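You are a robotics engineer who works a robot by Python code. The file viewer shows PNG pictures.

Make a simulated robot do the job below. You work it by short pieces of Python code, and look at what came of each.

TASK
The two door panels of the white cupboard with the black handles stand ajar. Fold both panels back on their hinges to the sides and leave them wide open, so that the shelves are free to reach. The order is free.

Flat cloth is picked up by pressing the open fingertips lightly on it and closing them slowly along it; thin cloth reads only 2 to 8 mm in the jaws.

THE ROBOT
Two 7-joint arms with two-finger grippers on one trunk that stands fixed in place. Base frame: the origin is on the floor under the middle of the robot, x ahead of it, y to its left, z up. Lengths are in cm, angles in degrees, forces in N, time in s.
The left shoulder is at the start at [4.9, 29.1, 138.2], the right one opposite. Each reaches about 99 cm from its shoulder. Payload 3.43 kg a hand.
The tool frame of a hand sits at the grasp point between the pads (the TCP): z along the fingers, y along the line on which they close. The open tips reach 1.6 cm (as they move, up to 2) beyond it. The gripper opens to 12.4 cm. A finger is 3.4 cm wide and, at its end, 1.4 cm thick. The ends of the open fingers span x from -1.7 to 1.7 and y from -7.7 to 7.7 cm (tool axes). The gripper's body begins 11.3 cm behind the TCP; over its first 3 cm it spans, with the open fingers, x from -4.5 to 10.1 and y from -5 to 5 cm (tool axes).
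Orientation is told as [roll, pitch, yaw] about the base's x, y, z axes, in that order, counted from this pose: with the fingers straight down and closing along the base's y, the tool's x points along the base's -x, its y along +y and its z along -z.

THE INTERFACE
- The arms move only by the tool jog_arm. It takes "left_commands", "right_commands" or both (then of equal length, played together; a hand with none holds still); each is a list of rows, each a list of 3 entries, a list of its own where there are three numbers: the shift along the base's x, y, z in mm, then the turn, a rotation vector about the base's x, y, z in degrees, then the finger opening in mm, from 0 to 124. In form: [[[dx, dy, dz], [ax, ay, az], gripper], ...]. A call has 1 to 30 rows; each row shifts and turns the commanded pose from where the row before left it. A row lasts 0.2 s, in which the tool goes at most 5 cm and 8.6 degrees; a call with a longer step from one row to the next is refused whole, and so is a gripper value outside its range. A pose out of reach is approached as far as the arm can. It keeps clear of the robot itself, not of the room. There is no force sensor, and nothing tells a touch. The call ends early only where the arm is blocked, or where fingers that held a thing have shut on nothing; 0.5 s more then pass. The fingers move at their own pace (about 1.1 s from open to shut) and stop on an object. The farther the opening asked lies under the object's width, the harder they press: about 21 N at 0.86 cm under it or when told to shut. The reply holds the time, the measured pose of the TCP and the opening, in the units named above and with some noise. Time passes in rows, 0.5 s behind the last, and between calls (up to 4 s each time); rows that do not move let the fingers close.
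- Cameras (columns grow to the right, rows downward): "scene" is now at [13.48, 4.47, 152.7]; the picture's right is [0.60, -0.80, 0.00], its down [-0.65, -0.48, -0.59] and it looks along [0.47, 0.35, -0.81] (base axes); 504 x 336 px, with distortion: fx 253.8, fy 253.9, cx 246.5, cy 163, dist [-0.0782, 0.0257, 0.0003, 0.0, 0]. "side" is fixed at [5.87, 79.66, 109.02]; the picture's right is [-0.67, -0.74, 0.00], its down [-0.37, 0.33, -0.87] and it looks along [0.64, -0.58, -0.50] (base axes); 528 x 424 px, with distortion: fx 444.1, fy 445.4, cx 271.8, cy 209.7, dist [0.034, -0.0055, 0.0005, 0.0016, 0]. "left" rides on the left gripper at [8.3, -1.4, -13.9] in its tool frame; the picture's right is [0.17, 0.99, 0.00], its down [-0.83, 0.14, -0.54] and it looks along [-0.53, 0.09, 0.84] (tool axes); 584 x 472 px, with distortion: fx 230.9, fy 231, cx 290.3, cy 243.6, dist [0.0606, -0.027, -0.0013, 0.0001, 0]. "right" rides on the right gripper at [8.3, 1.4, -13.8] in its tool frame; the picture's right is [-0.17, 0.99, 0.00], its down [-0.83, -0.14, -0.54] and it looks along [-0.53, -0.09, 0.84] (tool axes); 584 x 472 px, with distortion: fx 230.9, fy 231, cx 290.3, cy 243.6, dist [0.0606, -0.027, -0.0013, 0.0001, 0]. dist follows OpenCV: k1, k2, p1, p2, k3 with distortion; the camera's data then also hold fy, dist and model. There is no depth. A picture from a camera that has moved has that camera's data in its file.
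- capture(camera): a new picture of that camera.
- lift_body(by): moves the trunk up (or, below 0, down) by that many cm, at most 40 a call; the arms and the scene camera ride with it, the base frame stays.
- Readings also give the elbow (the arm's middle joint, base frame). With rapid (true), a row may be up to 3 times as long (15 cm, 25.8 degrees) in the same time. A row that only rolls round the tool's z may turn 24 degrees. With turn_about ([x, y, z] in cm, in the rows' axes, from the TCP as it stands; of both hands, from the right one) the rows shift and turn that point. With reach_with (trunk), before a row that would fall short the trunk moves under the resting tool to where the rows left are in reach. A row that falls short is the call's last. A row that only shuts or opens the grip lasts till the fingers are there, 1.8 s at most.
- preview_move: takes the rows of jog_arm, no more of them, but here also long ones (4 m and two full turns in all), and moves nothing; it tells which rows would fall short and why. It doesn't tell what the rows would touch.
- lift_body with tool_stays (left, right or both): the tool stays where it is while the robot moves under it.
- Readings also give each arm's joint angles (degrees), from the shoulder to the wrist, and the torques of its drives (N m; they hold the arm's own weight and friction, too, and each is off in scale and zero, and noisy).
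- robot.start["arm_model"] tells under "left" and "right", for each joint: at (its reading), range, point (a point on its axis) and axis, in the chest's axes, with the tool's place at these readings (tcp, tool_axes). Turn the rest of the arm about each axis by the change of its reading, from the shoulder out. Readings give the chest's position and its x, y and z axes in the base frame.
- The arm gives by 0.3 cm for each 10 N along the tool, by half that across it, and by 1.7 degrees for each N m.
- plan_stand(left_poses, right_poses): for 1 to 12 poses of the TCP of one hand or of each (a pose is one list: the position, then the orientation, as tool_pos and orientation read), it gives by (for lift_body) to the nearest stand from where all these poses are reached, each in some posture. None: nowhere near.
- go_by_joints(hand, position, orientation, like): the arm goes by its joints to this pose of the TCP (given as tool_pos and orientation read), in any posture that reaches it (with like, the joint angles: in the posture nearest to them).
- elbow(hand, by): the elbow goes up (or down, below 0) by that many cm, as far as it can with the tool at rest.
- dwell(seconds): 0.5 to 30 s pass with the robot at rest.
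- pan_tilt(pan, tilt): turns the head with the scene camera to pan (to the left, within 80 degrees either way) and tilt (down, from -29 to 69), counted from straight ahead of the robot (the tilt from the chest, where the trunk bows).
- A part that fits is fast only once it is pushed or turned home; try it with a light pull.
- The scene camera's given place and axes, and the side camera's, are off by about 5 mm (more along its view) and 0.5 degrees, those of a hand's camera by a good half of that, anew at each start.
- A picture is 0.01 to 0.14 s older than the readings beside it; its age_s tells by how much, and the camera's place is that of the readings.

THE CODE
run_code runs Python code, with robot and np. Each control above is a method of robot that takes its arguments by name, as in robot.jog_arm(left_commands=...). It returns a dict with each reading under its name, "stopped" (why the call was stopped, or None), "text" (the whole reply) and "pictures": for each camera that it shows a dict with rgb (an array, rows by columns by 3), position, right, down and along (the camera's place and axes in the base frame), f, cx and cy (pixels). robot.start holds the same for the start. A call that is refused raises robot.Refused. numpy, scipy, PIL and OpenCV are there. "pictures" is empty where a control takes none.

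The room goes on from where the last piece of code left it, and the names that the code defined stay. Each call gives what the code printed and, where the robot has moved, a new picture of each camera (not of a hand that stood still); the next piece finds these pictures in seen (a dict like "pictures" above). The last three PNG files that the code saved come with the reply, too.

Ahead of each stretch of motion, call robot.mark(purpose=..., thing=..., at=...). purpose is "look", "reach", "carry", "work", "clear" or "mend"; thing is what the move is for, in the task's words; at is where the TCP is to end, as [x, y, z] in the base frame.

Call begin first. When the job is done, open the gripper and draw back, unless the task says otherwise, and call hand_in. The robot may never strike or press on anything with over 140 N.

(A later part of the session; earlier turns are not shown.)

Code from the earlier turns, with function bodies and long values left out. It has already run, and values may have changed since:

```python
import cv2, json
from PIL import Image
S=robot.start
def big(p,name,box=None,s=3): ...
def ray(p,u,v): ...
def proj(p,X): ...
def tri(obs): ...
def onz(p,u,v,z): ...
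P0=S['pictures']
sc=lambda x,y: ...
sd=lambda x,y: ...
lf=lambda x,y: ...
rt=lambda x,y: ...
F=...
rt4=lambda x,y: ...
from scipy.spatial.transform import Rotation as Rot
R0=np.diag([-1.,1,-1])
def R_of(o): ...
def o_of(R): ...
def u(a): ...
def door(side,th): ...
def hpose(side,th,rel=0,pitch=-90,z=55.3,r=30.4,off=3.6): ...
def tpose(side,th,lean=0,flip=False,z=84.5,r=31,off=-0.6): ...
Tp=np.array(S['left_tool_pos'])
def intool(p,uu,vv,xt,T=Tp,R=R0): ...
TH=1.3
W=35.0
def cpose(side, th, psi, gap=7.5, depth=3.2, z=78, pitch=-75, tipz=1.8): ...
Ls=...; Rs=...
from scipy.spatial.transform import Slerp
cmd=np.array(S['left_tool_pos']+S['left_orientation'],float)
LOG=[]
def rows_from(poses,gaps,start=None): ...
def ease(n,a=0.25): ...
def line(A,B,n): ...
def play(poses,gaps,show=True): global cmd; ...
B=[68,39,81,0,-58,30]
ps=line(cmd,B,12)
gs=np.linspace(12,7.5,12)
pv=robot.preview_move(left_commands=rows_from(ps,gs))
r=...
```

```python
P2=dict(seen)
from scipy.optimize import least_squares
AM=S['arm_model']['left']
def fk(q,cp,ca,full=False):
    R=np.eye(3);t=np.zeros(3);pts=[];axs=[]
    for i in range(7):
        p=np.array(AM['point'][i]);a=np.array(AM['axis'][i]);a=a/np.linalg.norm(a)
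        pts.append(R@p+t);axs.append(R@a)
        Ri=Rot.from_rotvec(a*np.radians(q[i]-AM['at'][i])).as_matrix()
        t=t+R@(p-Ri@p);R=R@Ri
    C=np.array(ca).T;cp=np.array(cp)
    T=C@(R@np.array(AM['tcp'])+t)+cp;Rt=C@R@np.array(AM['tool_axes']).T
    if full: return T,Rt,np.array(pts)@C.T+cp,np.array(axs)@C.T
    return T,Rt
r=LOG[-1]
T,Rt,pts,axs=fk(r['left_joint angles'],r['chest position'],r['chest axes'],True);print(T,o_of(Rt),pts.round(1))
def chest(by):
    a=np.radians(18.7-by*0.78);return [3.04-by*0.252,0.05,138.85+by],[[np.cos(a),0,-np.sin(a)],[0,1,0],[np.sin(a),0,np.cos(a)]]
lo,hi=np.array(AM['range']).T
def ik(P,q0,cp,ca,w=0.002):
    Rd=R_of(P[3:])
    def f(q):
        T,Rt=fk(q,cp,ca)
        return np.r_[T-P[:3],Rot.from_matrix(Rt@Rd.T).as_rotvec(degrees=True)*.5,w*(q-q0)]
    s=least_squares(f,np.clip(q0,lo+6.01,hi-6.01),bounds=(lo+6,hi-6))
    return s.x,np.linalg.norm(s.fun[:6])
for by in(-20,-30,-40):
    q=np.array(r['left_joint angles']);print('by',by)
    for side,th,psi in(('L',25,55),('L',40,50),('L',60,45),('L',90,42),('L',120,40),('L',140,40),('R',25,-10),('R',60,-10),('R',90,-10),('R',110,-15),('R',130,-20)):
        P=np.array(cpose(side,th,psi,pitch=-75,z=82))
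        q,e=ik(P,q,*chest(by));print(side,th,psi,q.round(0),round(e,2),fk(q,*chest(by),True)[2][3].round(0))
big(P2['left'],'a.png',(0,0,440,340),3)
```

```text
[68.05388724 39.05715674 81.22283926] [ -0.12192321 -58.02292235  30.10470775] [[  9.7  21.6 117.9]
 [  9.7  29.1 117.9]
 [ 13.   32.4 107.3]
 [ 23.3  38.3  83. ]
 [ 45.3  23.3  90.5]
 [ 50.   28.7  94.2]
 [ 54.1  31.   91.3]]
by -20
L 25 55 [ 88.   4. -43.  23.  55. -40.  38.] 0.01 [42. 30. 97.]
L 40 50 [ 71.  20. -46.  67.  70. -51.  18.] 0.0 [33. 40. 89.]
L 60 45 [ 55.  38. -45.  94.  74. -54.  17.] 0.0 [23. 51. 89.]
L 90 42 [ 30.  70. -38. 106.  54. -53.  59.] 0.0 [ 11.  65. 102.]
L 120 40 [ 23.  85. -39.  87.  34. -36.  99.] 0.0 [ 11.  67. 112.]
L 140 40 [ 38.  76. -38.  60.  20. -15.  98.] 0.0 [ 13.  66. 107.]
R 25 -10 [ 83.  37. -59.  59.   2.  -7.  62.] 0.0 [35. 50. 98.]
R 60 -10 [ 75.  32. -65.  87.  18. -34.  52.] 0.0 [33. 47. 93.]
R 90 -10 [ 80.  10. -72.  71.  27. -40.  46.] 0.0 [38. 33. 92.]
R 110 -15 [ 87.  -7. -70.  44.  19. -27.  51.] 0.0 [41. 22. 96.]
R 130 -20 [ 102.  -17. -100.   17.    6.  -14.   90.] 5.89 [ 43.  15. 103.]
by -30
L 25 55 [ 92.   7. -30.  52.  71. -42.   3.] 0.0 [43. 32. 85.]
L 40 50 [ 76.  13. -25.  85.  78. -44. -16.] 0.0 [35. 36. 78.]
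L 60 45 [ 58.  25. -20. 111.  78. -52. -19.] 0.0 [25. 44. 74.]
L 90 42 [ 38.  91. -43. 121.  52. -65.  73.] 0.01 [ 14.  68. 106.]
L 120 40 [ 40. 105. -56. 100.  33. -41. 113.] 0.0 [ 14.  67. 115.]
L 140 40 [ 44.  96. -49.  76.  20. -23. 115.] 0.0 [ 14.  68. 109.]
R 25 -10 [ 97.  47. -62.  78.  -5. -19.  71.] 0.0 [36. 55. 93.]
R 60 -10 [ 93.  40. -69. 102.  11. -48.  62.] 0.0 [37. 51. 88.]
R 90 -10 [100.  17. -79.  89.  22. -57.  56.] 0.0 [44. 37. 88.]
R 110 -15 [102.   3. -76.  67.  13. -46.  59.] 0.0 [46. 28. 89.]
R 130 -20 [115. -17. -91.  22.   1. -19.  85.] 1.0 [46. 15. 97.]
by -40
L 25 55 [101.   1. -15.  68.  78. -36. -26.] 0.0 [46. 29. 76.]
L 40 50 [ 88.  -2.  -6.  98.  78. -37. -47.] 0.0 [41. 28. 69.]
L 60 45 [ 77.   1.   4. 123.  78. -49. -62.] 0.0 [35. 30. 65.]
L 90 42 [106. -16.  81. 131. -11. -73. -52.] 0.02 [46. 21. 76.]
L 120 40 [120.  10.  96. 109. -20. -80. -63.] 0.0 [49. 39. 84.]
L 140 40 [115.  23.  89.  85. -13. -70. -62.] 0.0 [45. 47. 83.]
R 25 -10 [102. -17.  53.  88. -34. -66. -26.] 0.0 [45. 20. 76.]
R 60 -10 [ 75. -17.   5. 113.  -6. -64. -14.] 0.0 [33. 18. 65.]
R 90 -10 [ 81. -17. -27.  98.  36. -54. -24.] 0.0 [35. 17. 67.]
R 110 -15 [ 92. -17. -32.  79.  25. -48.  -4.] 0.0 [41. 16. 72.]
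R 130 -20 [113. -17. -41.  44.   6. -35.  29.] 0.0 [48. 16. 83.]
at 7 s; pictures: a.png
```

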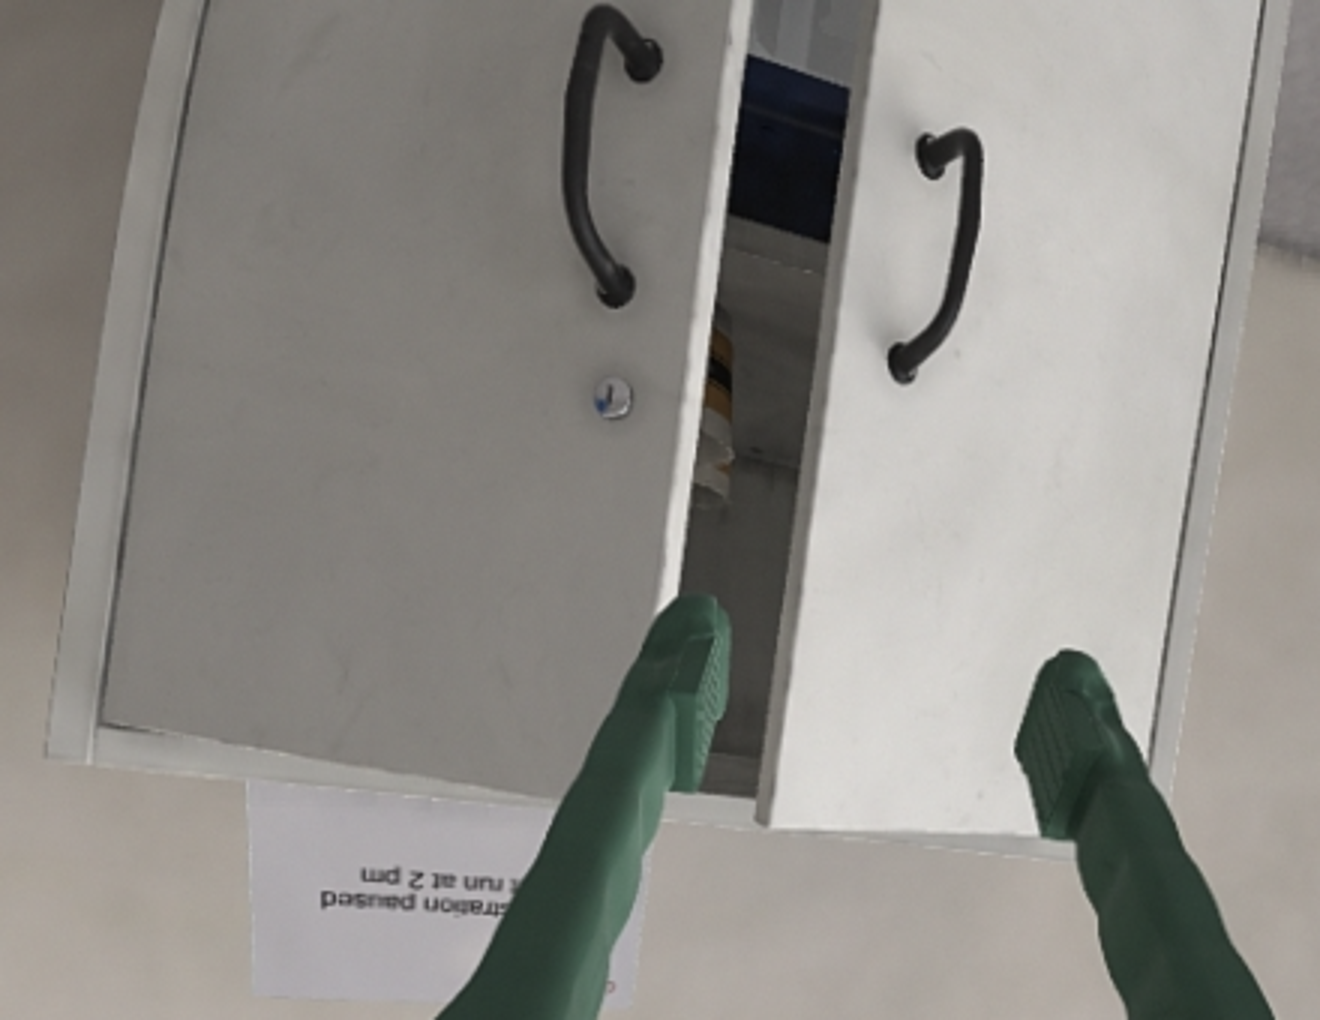

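```python
l2=lambda x,y:(P2['left'],(x+.5)/3-.5,(y+.5)/3-.5)
for k,o in {'L top free outer':l2(772,826),'R top hinge':l2(102,723),'R top cab corner':l2(46,757),'L handle top':l2(902,362),'L handle bot':l2(931,156),'R handle top':l2(617,286),'R handle bot':l2(645,60)}.items():
    X,rr=tri(F[k][:3]+[o]);print(k,X.round(2),rr)
def onx(p,a,b,x):
    o,d=ray(p,a,b);return (o+d*(x-o[0])/d[0]).round(2)
print('L outer',onx(*l2(772,826),88.1),onx(*l2(878,0),88.1))
print('L inner',onx(*l2(755,818),89.5),onx(*l2(849,90),89.5),onx(*l2(755,818),90),onx(*l2(849,90),90))
print('R outer',onx(*l2(657,610),90.6),onx(*l2(729,0),90.6))
print('R inner',onx(*l2(680,590),91.6),onx(*l2(746,56),91.6))
print('L hinge line',onx(*l2(1151,755),89.6),onx(*l2(1262,0),89.6))
print(P2['left']['position'])
big(P2['scene'],'a.png',(170,0,410,200),5)
```

```text
L top free outer [87.76 46.93 87.49] [[-0.9, 0.6], [-1.2, -0.8], [-2.9, 0.0]]
R top hinge [116.08  16.94  87.54] [[-0.3, 0.5], [-0.5, -1.9], [-0.2, -1.5]]
R top cab corner [116.87  14.8   90.22] [[0.2, 0.4], [-0.2, -0.4], [0.9, 0.2]]
L handle top [87.6  51.33 61.32] [[-0.3, 0.5], [-1.0, 0.4], [-1.0, 0.0], [-0.6, 1.8]]
L handle bot [87.61 51.3  50.18] [[-0.3, 0.4], [-0.5, 0.7], [-0.8, 0.4], [-0.7, 1.6]]
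R handle top [93.53 37.39 61.17] [[-0.3, 0.6], [-1.2, 0.6], [-1.1, 1.3], [-0.7, 0.3]]
R handle bot [93.72 37.28 50.08] [[-0.7, 0.2], [-0.8, 0.7], [-1.2, 0.2], [-1.6, 1.5]]
L outer [88.1  47.62 87.53] [88.1  47.11 44.14]
L inner [89.5  47.24 87.37] [89.5  46.87 47.97] [90.   47.5  87.45] [90.   47.11 47.49]
R outer [90.6  40.67 77.07] [90.6  40.3  47.06]
R inner [91.6  42.03 75.64] [91.6  41.83 48.08]
L hinge line [89.6  83.56 80.39] [89.6  82.7  17.98]
[54.59 29.69 81.48]
at 7 s; pictures: a.png
```

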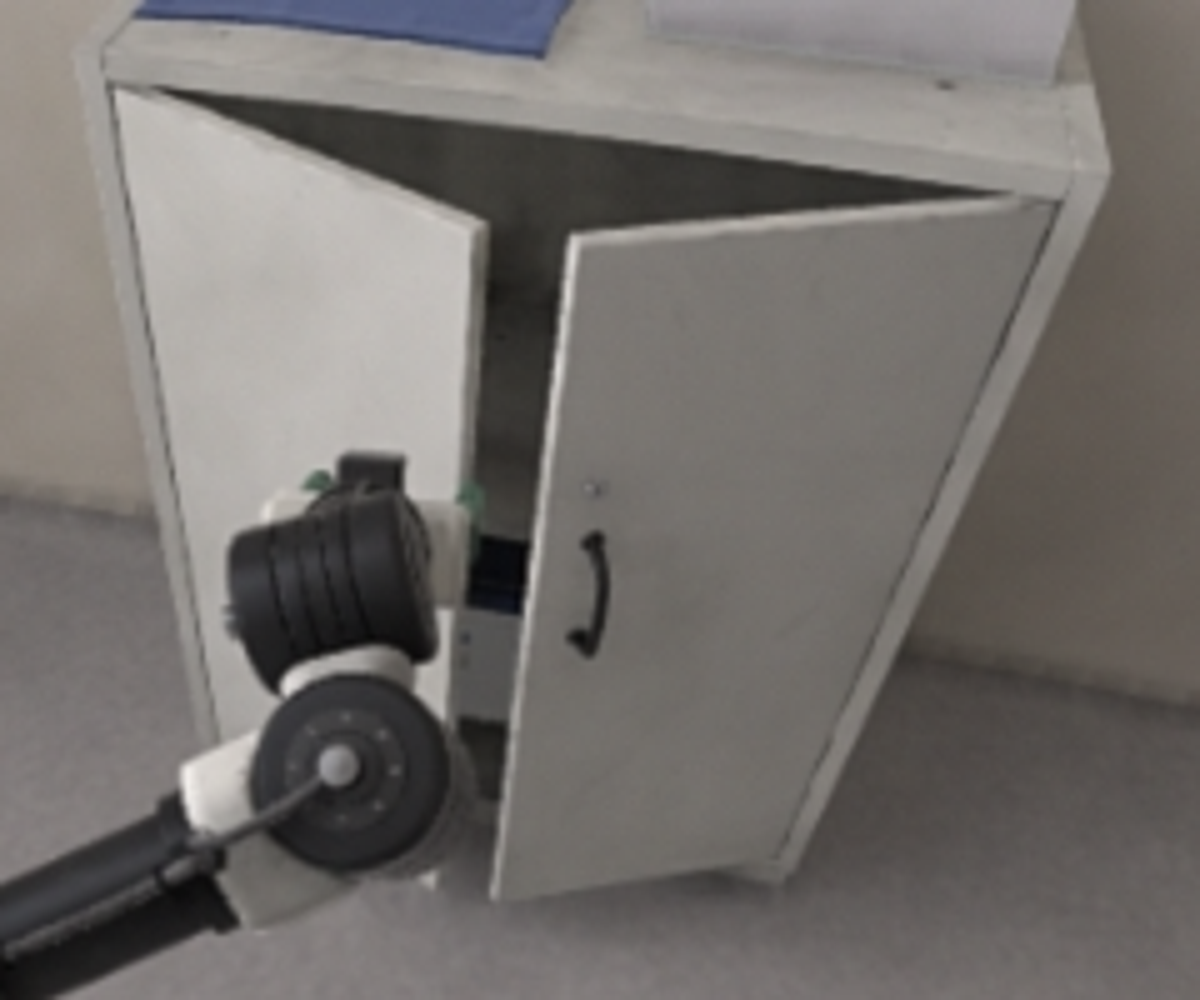

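```python
HL=np.array([89.2,81.9]);HR=np.array([116.2,16.9]);TH=1.7;W=34.95
GAP=7.5
def cpose(side,th,psi,clear=0,back=0,gap=GAP,depth=3.0,z=81,pitch=-72,tipz=2.0):
    H,d,n=door(side,th)
    corner=H+W*d-TH*n
    s=-1 if side=='L' else 1
    h=u(psi);y=u(psi+90)
    fa=psi+s*3
    da=np.degrees(np.arctan2(-d[1],-d[0]))
    rel=((fa-da+180)%360-180)*s
    tip=corner+depth*(u(fa) if rel>0 else -d)
    p=tip-(tipz+back)*h-s*(gap/2+0.2-clear)*y
    return np.array([p[0],p[1],z,0,pitch,psi])
def bez(A,Cp,B,n):
    ps=line(A,B,n)
    for P,s in zip(ps,ease(n)): P[:3]=(1-s)**2*np.array(A[:3])+2*s*(1-s)*np.array(Cp[:3])+s*s*np.array(B[:3])
    return ps
psiL=lambda th:float(np.interp(th,[25,45,70,100,140],[52,42,35,36,40]))
pre=cpose('L',25,52,1.3,5.5);ins=cpose('L',25,52,1.3)
print(pre,ins)
cmd=np.array([68,39,81.1,0,-58,30.])
ps=bez(cmd,cpose('L',25,52,1.3,11),pre,8)
for P in ps:
    R=R_of(P[3:]);print(P.round(1),(P[:3]+R@[0,-5.3,2]).round(1),(P[:3]+R@[0,-3.7,2]).round(1))
sw=[cpose('L',t,psiL(t)) for t in np.arange(25,136,7)]
print(robot.preview_move(left_commands=rows_from(ps+[ins]+sw,GAP))['text'])
```

```text
[ 84.63637191  44.8946627   81.           0.         -72.
  52.        ] [ 88.02251003  49.22872184  81.           0.         -72.
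  52.        ]
[ 69.1  39.1  81.1   0.2 -58.6  30.7] [73.3 35.5 80. ] [72.5 36.8 80. ]
[ 72.1  39.6  81.1   0.8 -60.3  33. ] [76.5 36.2 80. ] [75.6 37.5 80.1]
[ 75.7  40.3  81.    1.3 -62.6  36.2] [80.4 37.2 80.1] [79.4 38.5 80.1]
[ 78.8  41.3  81.    1.6 -65.   39.6] [83.6 38.5 80.1] [82.6 39.7 80.1]
[ 81.3  42.3  81.    1.6 -67.3  43.2] [86.3 39.8 80.2] [85.2 41.  80.2]
[ 83.2  43.5  81.    1.1 -69.7  47.3] [88.4 41.4 80.3] [87.2 42.5 80.3]
[ 84.3  44.5  81.    0.3 -71.4  50.8] [89.7 42.7 80.4] [88.4 43.7 80.4]
[ 84.6  44.9  81.    0.  -72.   52. ] [90.  43.1 80.4] [88.7 44.1 80.4]
every row is in reach
at 7 s; pictures: scene, side
```

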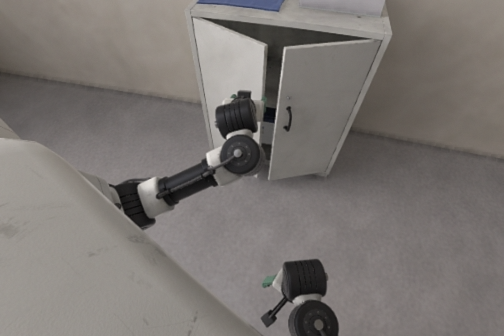

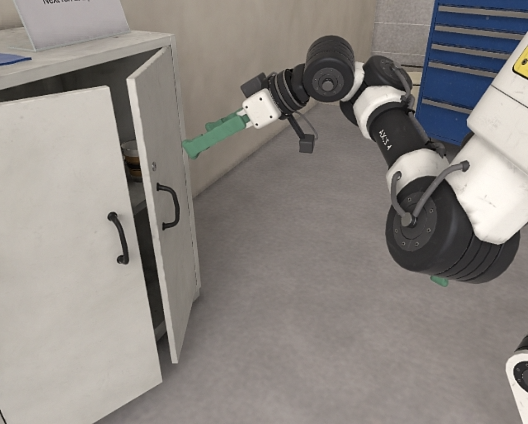

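```python
robot.mark(purpose='reach',thing='left door panel of the white cupboard',at=[float(a) for a in ins[:3].round(1)])
r=play(ps,GAP)
def overlay(p,name,thL,thR,s=2,box=None):
    im=cv2.resize(np.ascontiguousarray(p['rgb']),None,fx=s,fy=s,interpolation=cv2.INTER_CUBIC)
    for side,th in(('L',thL),('R',thR)):
        H,d,n=door(side,th)
        for q,c in((H,(0,0,255)),(H+W*d,(255,0,0)),(H+W*d-TH*n,(255,200,0))):
            X=np.array([[*q,z] for z in np.linspace(6.4,87.4,28)])
            D=X-p['position'];ok=D@p['along']/np.linalg.norm(D,axis=1)>0.55
            if ok.any():
                for a in proj(p,X[ok]): cv2.circle(im,tuple(int(round(v)) for v in (a+.5)*s-.5),1,c,-1)
    Image.fromarray(im).save(name)
p=robot.capture(camera='left')['pictures']['left'];overlay(p,'a.png',25,25)
```

```text
time_s: 8.8
left_tool_pos: [84.47, 44.77, 81.03]
left_orientation: [0.8, -72.1, 51.4]
left_finger_gap: 7.41
left_joint angles: [78.2, -0.2, -24.2, 43.5, 64.2, -31.1, 12.0]
left_joint torques: [26.72, 0.01, 0.85, 8.59, 0.33, 0.99, -0.04]
left_elbow: [38.21, 27.72, 92.25]
right_tool_pos: [35.46, 1.41, 53.19]
right_orientation: [0.0, 0.4, 0.0]
right_finger_gap: 12.41
right_joint angles: [35.6, -1.4, -51.9, 90.3, 10.8, -92.4, 41.1]
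right_joint torques: [9.35, -12.19, 0.45, 7.07, -0.08, 0.04, 0.08]
right_elbow: [12.52, -25.85, 79.35]
left joints allow a turn about the tool's z of: [360.0, -120.0]
trunk travel left (down, up): [-33.1, 26.0]
chest position: [8.05, 0.05, 119.09]
chest axes: [[0.8268, -0.0001, -0.5625], [0.0001, 1.0, -0.0001], [0.5625, 0.0001, 0.8268]]
head pan, tilt: [36.6, 54.2]
at 9 s; pictures: scene, left, side, a.png
```

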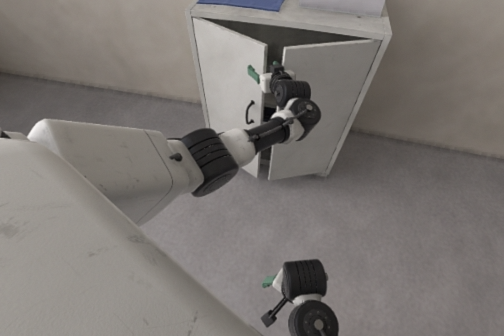

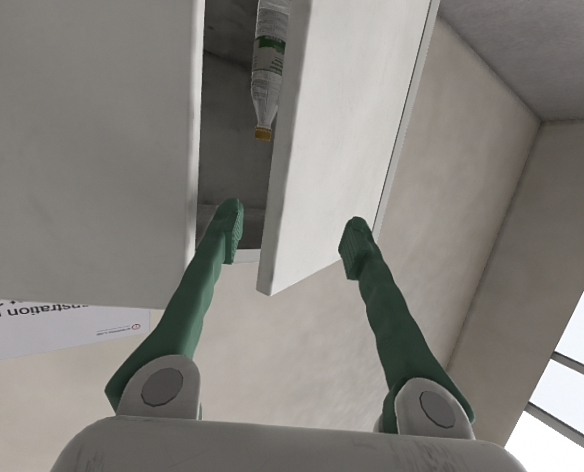

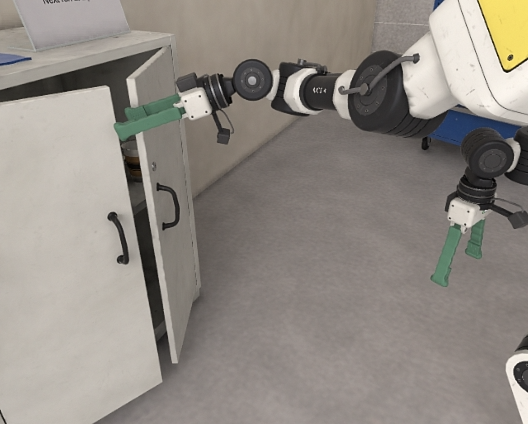

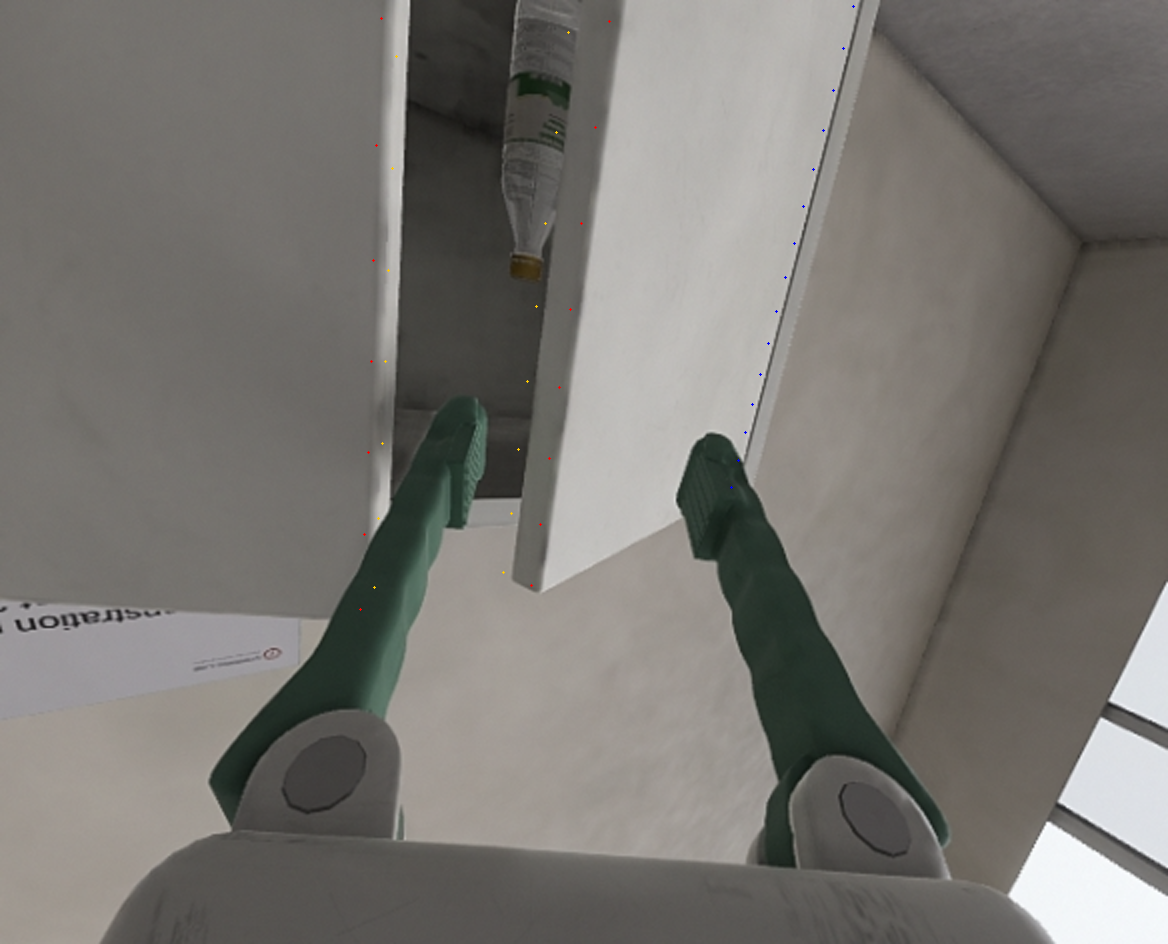

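```python
P3=dict(seen)
print(tri([l2(772,826),(p,270.3,295.3),sd(327,262)]))
ins=cpose('L',25,52,1.1)
robot.mark(purpose='work',thing='left door panel of the white cupboard',at=[float(a) for a in cpose('L',85,psiL(85))[:3].round(1)])
ps=line(cmd,ins,5)
for s in ease(24,0.3):
    t=22.8+s*(85-22.8)
    ps.append(cpose('L',t,psiL(t)) if t>25 else cpose('L',25,52,(25-t)/2.2*1.1))
pv=robot.preview_move(left_commands=rows_from(ps,GAP))['text'];print(pv)
if pv.startswith('every row'):
    r=play(ps,GAP)
    overlay(robot.capture(camera='left')['pictures']['left'],'a.png',85,25)
    overlay(robot.capture(camera='scene')['pictures']['scene'],'b.png',85,25)
```

```text
(array([87.07969916, 47.02695499, 87.43058941]), [[-0.4, 0.6], [0.1, -0.3], [-0.1, 0.4]])
every row is in reach
time_s: 15.0
left_tool_pos: [57.64, 67.64, 81.11]
left_orientation: [-0.4, -72.0, 35.6]
left_finger_gap: 7.41
left_joint angles: [15.6, 40.8, 5.8, 108.5, 23.0, -40.3, 39.4]
left_joint torques: [6.0, 16.27, 7.86, 7.42, 1.21, 0.89, 0.02]
left_elbow: [3.51, 54.55, 89.61]
right_tool_pos: [35.46, 1.41, 53.18]
right_orientation: [0.0, 0.4, 0.0]
right_finger_gap: 12.41
right_joint angles: [35.5, -1.4, -51.9, 90.2, 10.8, -92.4, 41.1]
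right_joint torques: [9.76, -11.6, -0.34, 7.32, -0.04, 0.02, 0.01]
right_elbow: [12.52, -25.85, 79.35]
left joints allow a turn about the tool's z of: [240.0, -170.0]
trunk travel left (down, up): [-33.1, 26.0]
chest position: [8.05, 0.04, 119.1]
chest axes: [[0.8268, 0.0, -0.5624], [0.0, 1.0, 0.0], [0.5624, 0.0, 0.8268]]
head pan, tilt: [36.6, 54.2]
at 15 s; pictures: scene, left, side, a.png, b.png
```

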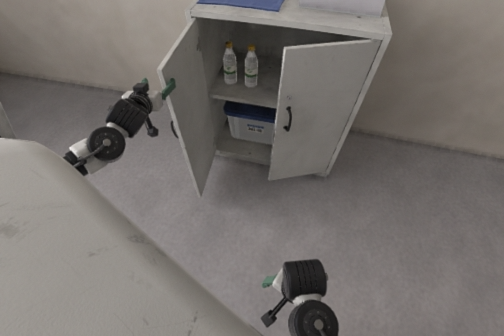

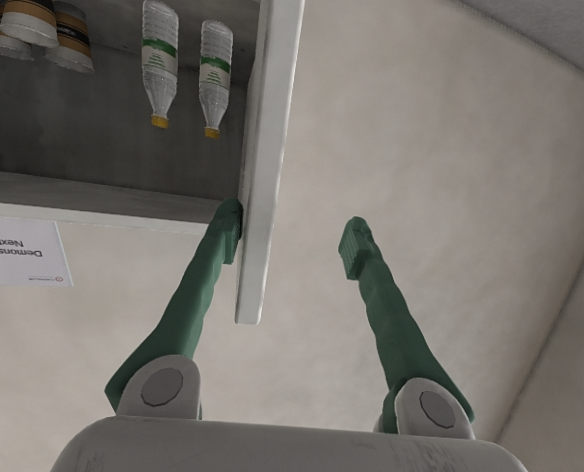

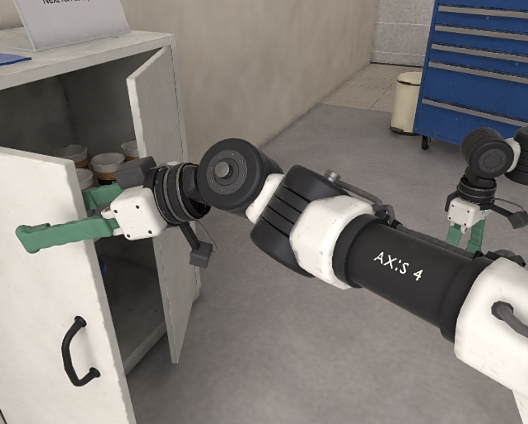

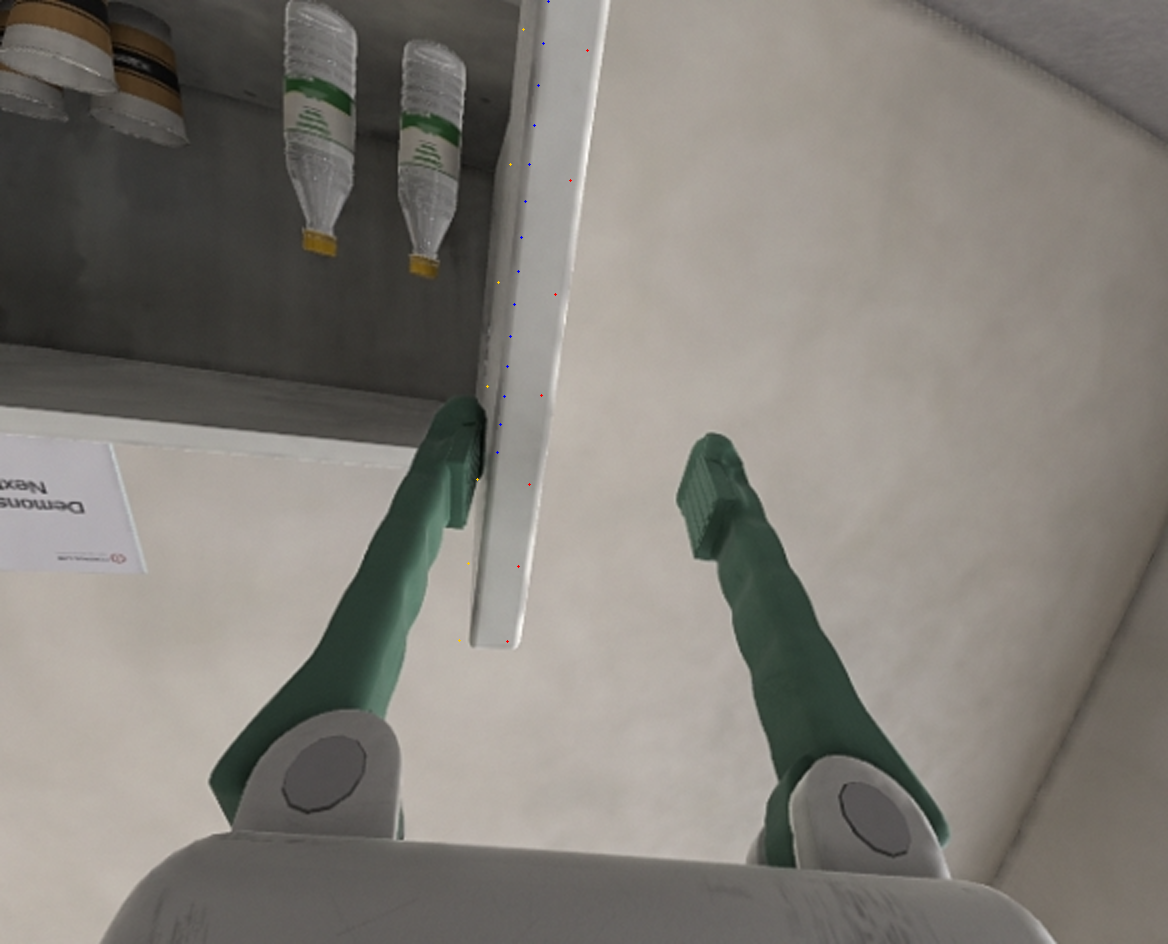

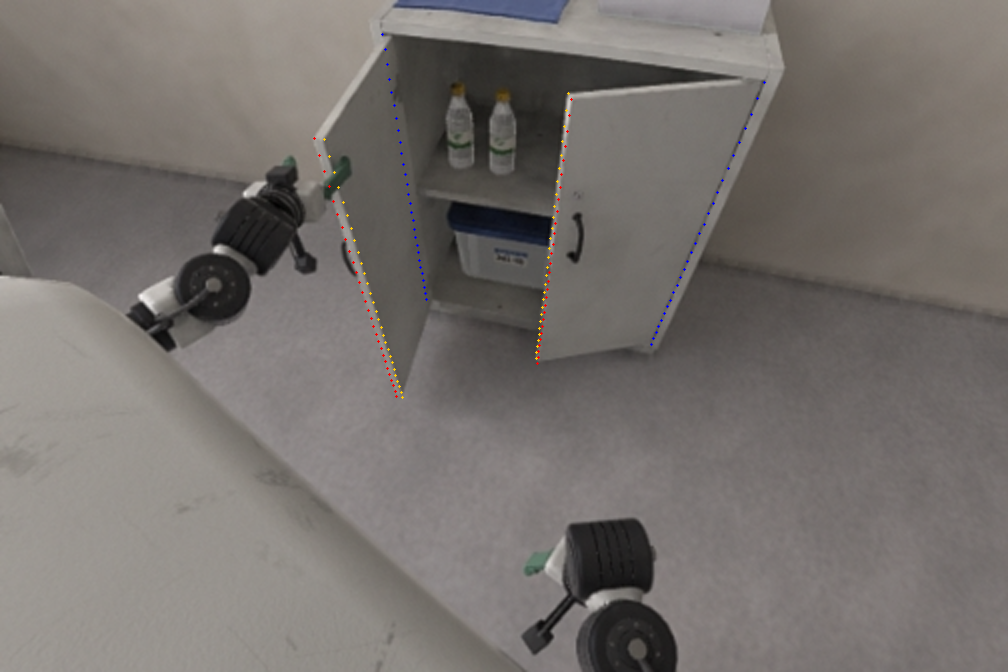

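```python
print('other furniture',onz(seen['scene'],16,137,0))
robot.mark(purpose='work',thing='left door panel of the white cupboard',at=[float(a) for a in cpose('L',120,psiL(120))[:3].round(1)])
thL=85;base=LOG[-1]['left_joint torques'][4];hit=False
while thL<120:
    thL+=2.5
    r=play([cpose('L',thL,psiL(thL))],GAP,False)
    n=door('L',thL)[2];lag=(cmd[:2]-r['left_tool_pos'][:2])@n
    tq=r['left_joint torques']
    print(thL,r['time_s'],round(lag,2),r['left_finger_gap'],tq,r['stopped'])
    if r['stopped'] or tq[4]-base>1.2 or lag>0.4 or r['left_finger_gap']>7.6:
        hit=True
        r=play([cpose('L',thL-3,psiL(thL))],GAP)
        break
overlay(robot.capture(camera='left')['pictures']['left'],'a.png',thL,25)
overlay(robot.capture(camera='scene')['pictures']['scene'],'b.png',thL,25)
```

```text
other furniture [ 15.54757439 209.84501735   0.        ]
87.5 15.8 -0.08 7.41 [5.96, 16.84, 8.22, 7.59, 1.41, 0.81, -0.02] None
90.0 16.4 0.01 7.41 [5.49, 17.15, 8.36, 7.51, 1.49, 0.86, -0.02] None
92.5 17.0 0.02 7.41 [5.04, 17.41, 8.7, 7.06, 1.49, 0.83, 0.01] None
95.0 17.7 0.02 7.41 [4.81, 17.82, 8.5, 6.95, 1.59, 0.67, -0.02] None
97.5 18.4 -0.07 7.41 [4.24, 17.77, 9.16, 6.82, 1.57, 0.78, 0.05] None
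100.0 19.0 -0.16 7.41 [3.95, 18.22, 8.95, 6.78, 1.59, 0.7, 0.02] None
102.5 19.7 -0.06 7.41 [4.12, 18.33, 9.39, 6.87, 1.81, 0.7, -0.05] None
105.0 20.5 0.41 7.68 [4.04, 19.66, 13.42, 2.05, 3.84, -1.08, 0.15] None
time_s: 21.2
left_tool_pos: [54.04, 76.34, 80.76]
left_orientation: [0.1, -72.0, 36.4]
left_finger_gap: 7.43
left_joint angles: [7.3, 45.7, 16.8, 102.0, 12.9, -32.6, 51.9]
left_joint torques: [4.0, 18.1, 9.12, 6.8, 1.78, 0.64, -0.04]
left_elbow: [0.37, 57.58, 92.94]
right_tool_pos: [35.38, 1.31, 53.18]
right_orientation: [0.1, 0.4, -0.1]
right_finger_gap: 12.41
right_joint angles: [35.5, -1.4, -51.9, 90.3, 10.8, -92.4, 41.1]
right_joint torques: [9.13, -11.67, 0.34, 7.21, -0.09, 0.07, 0.03]
right_elbow: [12.48, -25.61, 79.55]
left joints allow a turn about the tool's z of: [260.0, -180.0]
trunk travel left (down, up): [-33.1, 26.0]
chest position: [8.03, 0.01, 119.07]
chest axes: [[0.8268, 0.0002, -0.5625], [0.0, 1.0, 0.0003], [0.5625, -0.0002, 0.8268]]
head pan, tilt: [36.6, 54.2]
at 21 s; pictures: scene, left, side, a.png, b.png
```

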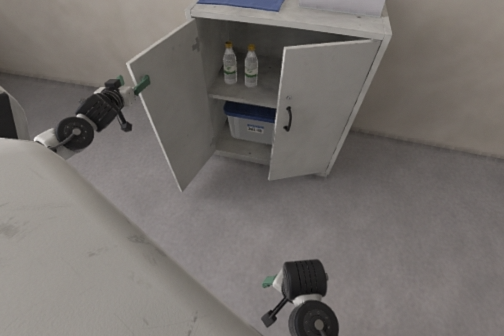

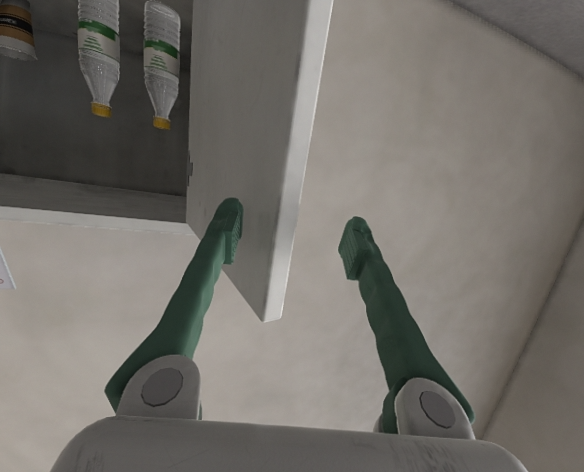

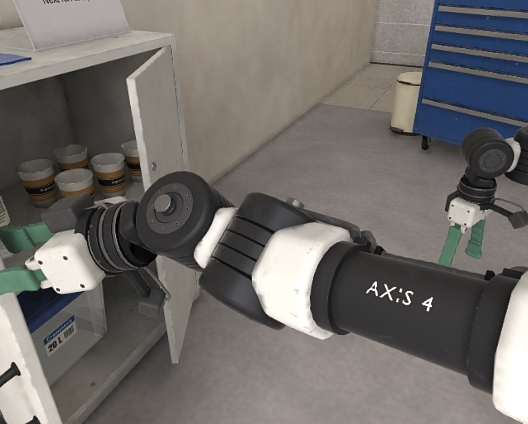

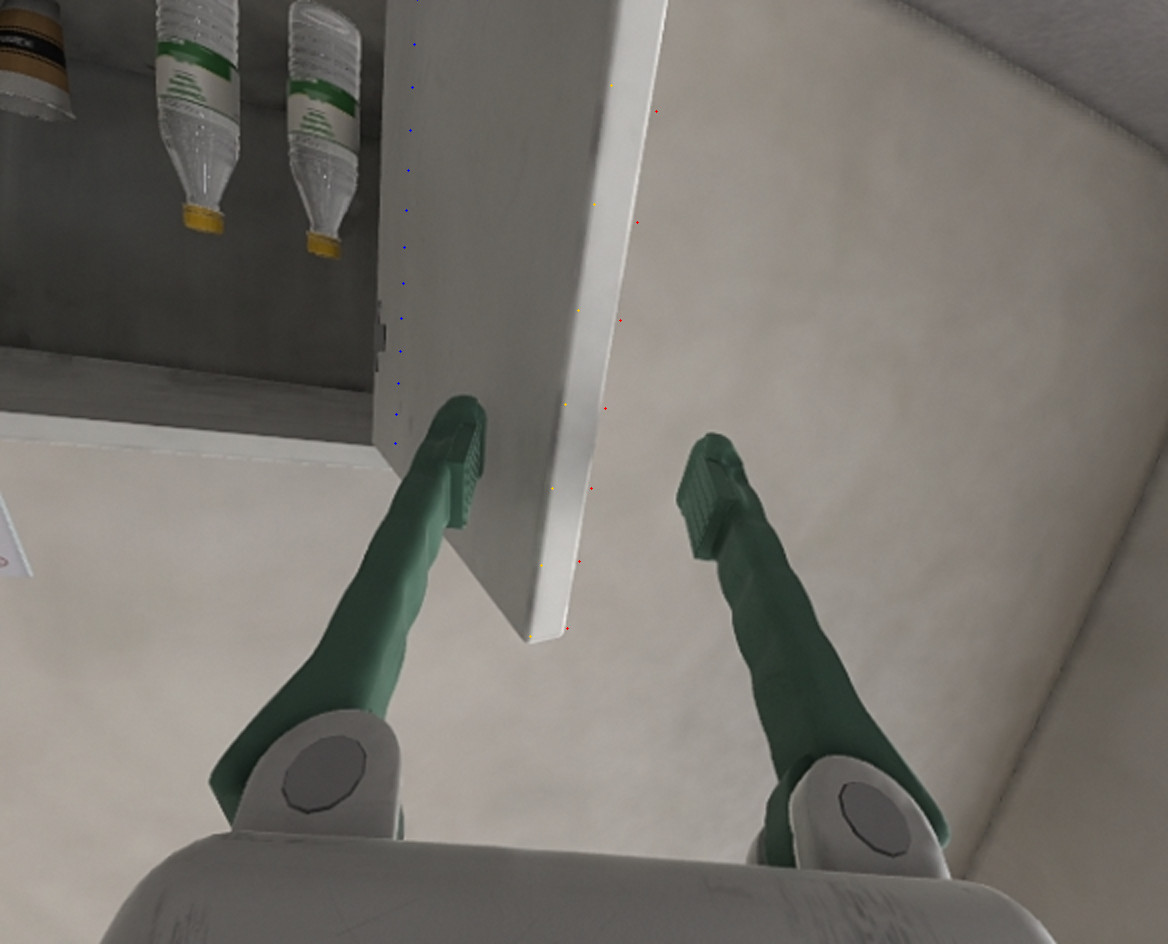

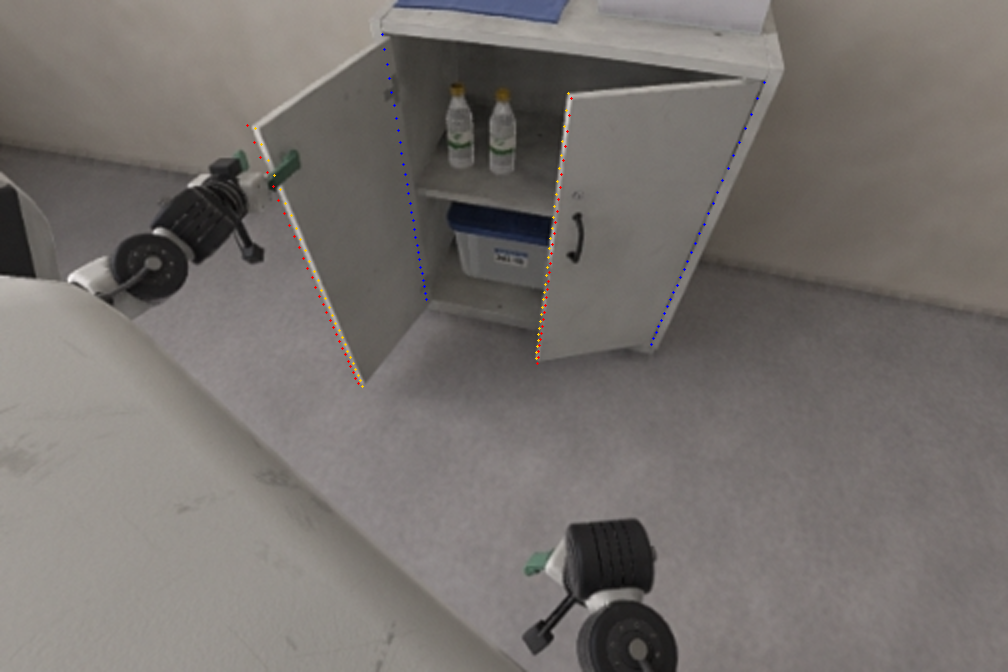

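```python
psiR=lambda th:float(np.interp(th,[25,60,105],[-18,-8,-10]))
def clearance(P,side,th,gap=GAP):
    R=R_of(P[3:]);H,d,n=door(side,th);out=[]
    for s in(1,-1):
        pts=np.array([[x,s*y,z] for x in(-1.7,1.7) for y in(gap/2,gap/2+1.7) for z in np.linspace(-11,2,27)])@R.T+P[:3]
        a=(pts[:,:2]-H)@d;b=(pts[:,:2]-H)@n
        out.append(np.hypot(np.maximum(0,np.maximum(a-W,-a)),np.maximum(0,np.maximum(b,-TH-b))).min())
    return np.round(out,1)
insR=cpose('R',25,psiR(25),1.5)
n=20
ps=line(cmd,insR,n)
C=[cmd[:3],np.array([46,62,81.]),cpose('R',25,psiR(25),1.5,22)[:3],insR[:3]]
ss=np.linspace(0,1,400)[:,None]
cur=(1-ss)**3*C[0]+3*ss*(1-ss)**2*C[1]+3*ss**2*(1-ss)*C[2]+ss**3*C[3]
L=np.r_[0,np.cumsum(np.linalg.norm(np.diff(cur,axis=0),axis=1))]
for P,s in zip(ps,ease(n,0.3)): P[:3]=[np.interp(s*L[-1],L,cur[:,k]) for k in range(3)]
print(L[-1],clearance(cmd,'L',104.4))
for P in ps: print(P.round(1),clearance(P,'L',104.4),clearance(P,'R',25))
sw=[cpose('R',t,psiR(t)) for t in np.arange(25,106,10)]
print(robot.preview_move(left_commands=rows_from(ps+sw,GAP))['text'])
```

```text
58.74895493545302 [3.6 1. ]
[ 54.   76.1  81.   -0.  -72.   36.1] [3.4 1.3] [54.2 45.1]
[ 53.5  75.1  81.    0.  -72.   35. ] [2.9 2.2] [53.8 44.8]
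[ 52.9  73.5  81.   -0.  -72.   33.2] [2.  3.9] [53. 44.]
[ 52.6  71.1  81.    0.  -72.   30.7] [2.  6.4] [51.5 42.7]
[ 52.9  68.   81.    0.  -72.   27.4] [2.7 9.7] [49.  40.6]
[ 54.2  64.3  81.   -0.  -72.   23.8] [ 5.  13.7] [45.4 37.5]
[ 56.4  60.8  81.   -0.  -72.   20.2] [ 8.7 17.7] [41.2 33.9]
[ 59.2  57.7  81.    0.  -72.   16.5] [12.3 21.4] [36.9 30.1]
[ 62.3  54.8  81.    0.  -72.   12.9] [15.7 24.8] [32.4 26.4]
[ 65.6  52.2  81.   -0.  -72.    9.3] [18.8 28. ] [28.  22.6]
[ 69.1  49.9  81.    0.  -72.    5.6] [21.2 30.4] [23.5 18.9]
[ 72.7  47.7  81.   -0.  -72.    2. ] [23.2 32.4] [19.  15.3]
[ 76.3  45.7  81.    0.  -72.   -1.7] [25.1 34.1] [14.6 11.8]
[ 80.1  43.9  81.   -0.  -72.   -5.3] [26.8 35.8] [10.2  8.3]
[ 83.6  42.3  81.   -0.  -72.   -8.9] [28.3 37.1] [6.3 5.5]
[ 86.5  41.2  81.   -0.  -72.  -12.2] [29.3 38. ] [3.2 4.2]
[ 88.8  40.3  81.    0.  -72.  -14.7] [30.2 38.6] [1.6 3.4]
[ 90.5  39.7  81.   -0.  -72.  -16.5] [30.7 39.1] [1.5 2.9]
[ 91.5  39.4  81.   -0.  -72.  -17.6] [31.  39.3] [1.5 2.5]
[ 91.8  39.3  81.   -0.  -72.  -18. ] [31.1 39.4] [1.5 2.4]
every row is in reach
at 21 s; pictures: scene, side
```

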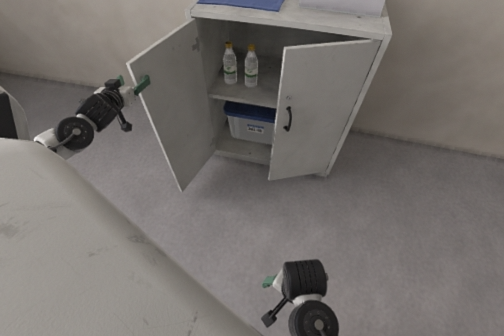

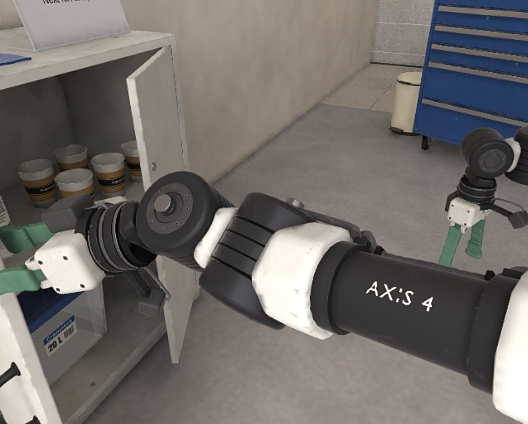

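```python
robot.mark(purpose='reach',thing='right door panel of the white cupboard',at=[float(a) for a in insR[:3].round(1)])
r=play(ps,GAP)
overlay(robot.capture(camera='left')['pictures']['left'],'a.png',104.4,25)
overlay(robot.capture(camera='scene')['pictures']['scene'],'b.png',104.4,25)
```

```text
time_s: 25.8
left_tool_pos: [91.78, 39.4, 80.89]
left_orientation: [0.0, -72.2, -18.1]
left_finger_gap: 7.43
left_joint angles: [76.7, 28.6, -23.7, 50.8, -24.7, -1.4, 33.3]
left_joint torques: [24.93, 9.17, 6.04, 8.43, 1.29, 0.86, 0.04]
left_elbow: [34.92, 46.53, 94.41]
right_tool_pos: [35.37, 1.33, 53.18]
right_orientation: [0.1, 0.4, -0.1]
right_finger_gap: 12.41
right_joint angles: [35.6, -1.3, -51.9, 90.5, 10.8, -92.6, 41.1]
right_joint torques: [8.92, -12.56, 0.31, 7.5, -0.1, 0.02, 0.04]
right_elbow: [12.52, -25.74, 79.55]
left joints allow a turn about the tool's z of: [290.0, -350.0]
trunk travel left (down, up): [-33.1, 26.0]
chest position: [7.96, 0.04, 118.97]
chest axes: [[0.8264, -0.0001, -0.5631], [0.0001, 1.0, -0.0001], [0.5631, 0.0, 0.8264]]
head pan, tilt: [36.6, 54.2]
at 26 s; pictures: scene, left, side, a.png, b.png
```

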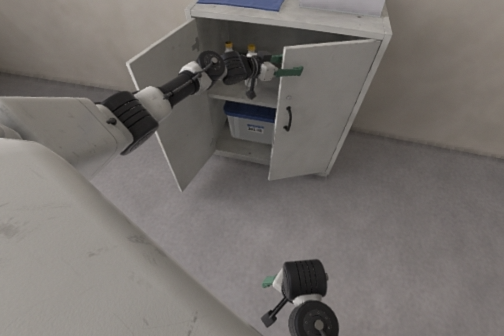

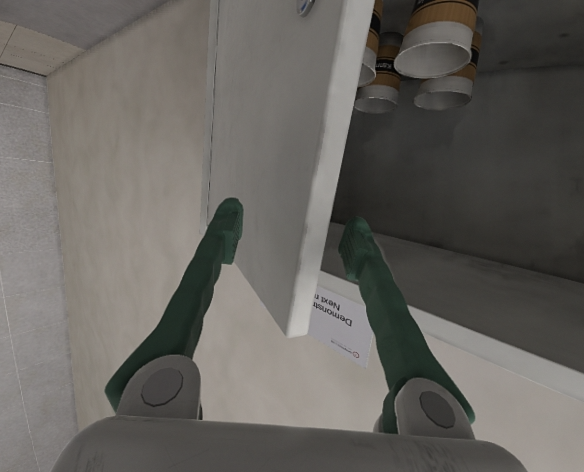

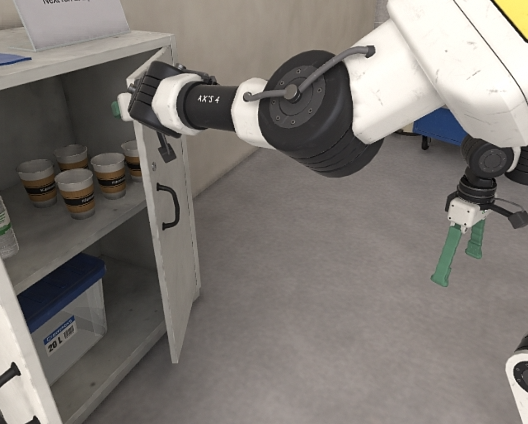

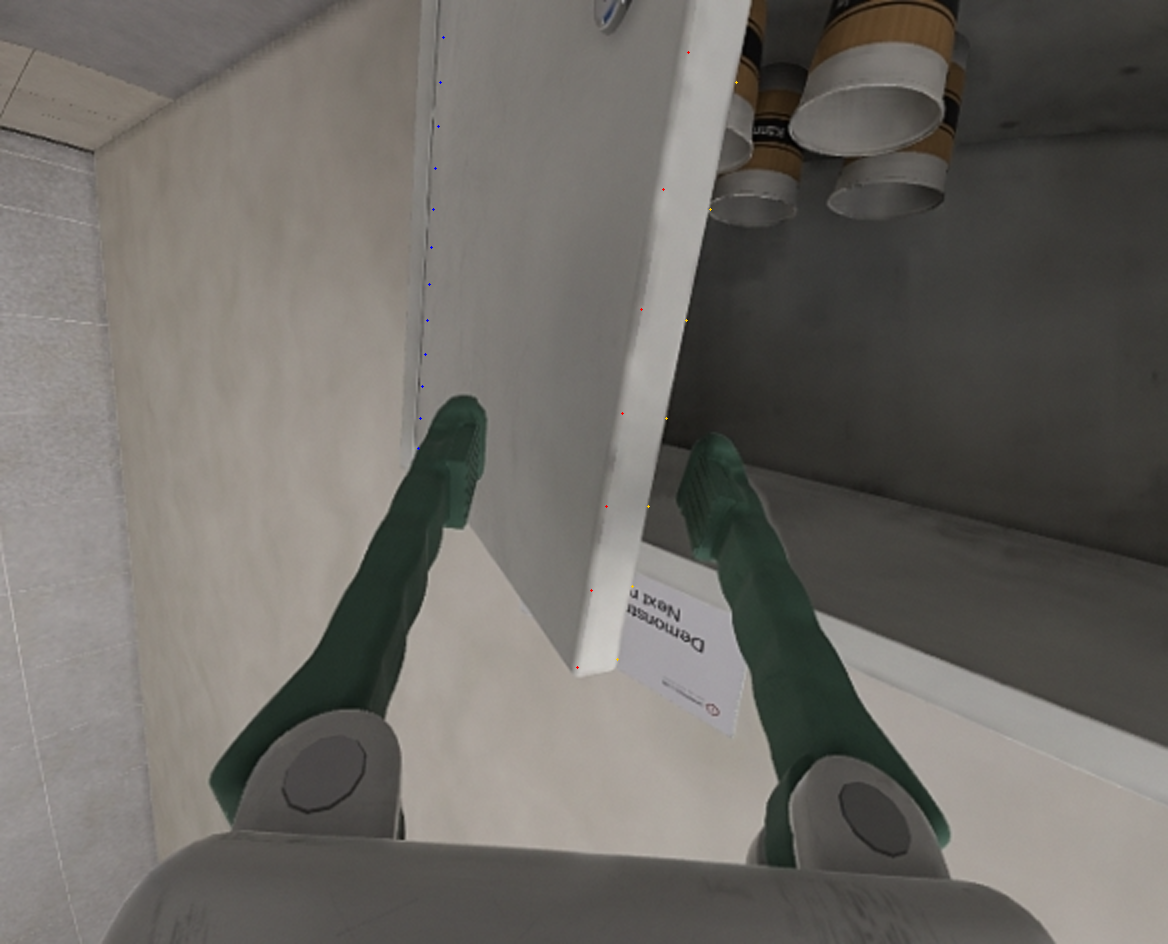

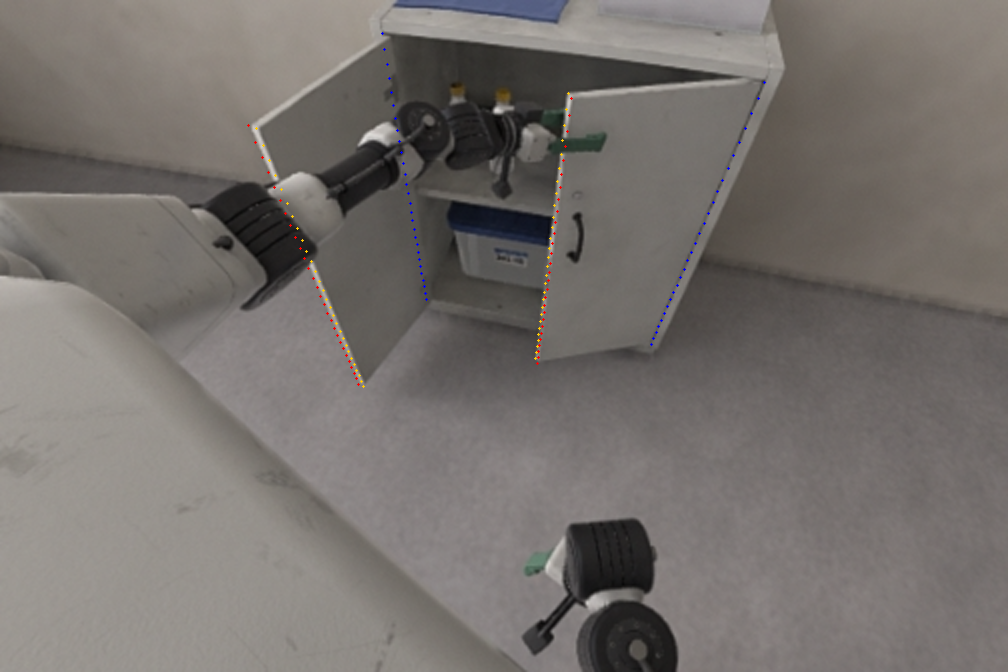

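```python
END=101.5
robot.mark(purpose='work',thing='right door panel of the white cupboard',at=[float(a) for a in cpose('R',END,psiR(END))[:3].round(1)])
ps=[]
for s in ease(30,0.3):
    t=22.5+s*(END-22.5)
    ps.append(cpose('R',t,psiR(t)) if t>25 else cpose('R',25,psiR(25),(25-t)/2.5*1.5))
pv=robot.preview_move(left_commands=rows_from(ps,GAP))['text'];print(pv)
if pv.startswith('every row'):
    r=play(ps,GAP);print(cmd)
    overlay(robot.capture(camera='left')['pictures']['left'],'a.png',104.4,END)
    overlay(robot.capture(camera='scene')['pictures']['scene'],'b.png',104.4,END)
```

```text
every row is in reach
time_s: 33.0
left_tool_pos: [86.02, -3.03, 80.87]
left_orientation: [0.0, -72.1, -9.7]
left_finger_gap: 7.43
left_joint angles: [71.9, -8.5, -45.0, 58.4, 24.8, -29.2, 18.7]
left_joint torques: [23.7, -8.26, 2.83, 9.41, 0.6, 1.05, 0.0]
left_elbow: [34.5, 21.13, 89.53]
right_tool_pos: [35.38, 1.33, 53.18]
right_orientation: [0.1, 0.4, -0.1]
right_finger_gap: 12.41
right_joint angles: [35.5, -1.3, -51.9, 90.4, 10.8, -92.5, 41.1]
right_joint torques: [9.05, -12.24, -0.04, 7.41, -0.11, 0.03, 0.03]
right_elbow: [12.52, -25.74, 79.55]
left joints allow a turn about the tool's z of: [330.0, -60.0]
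trunk travel left (down, up): [-33.1, 26.0]
chest position: [7.95, 0.03, 119.02]
chest axes: [[0.8266, 0.0, -0.5628], [0.0, 1.0, 0.0], [0.5628, 0.0, 0.8266]]
head pan, tilt: [36.6, 54.2]
[ 86.11572385  -3.10674023  81.           0.         -72.
  -9.84444444]
at 34 s; pictures: scene, left, side, a.png, b.png
```

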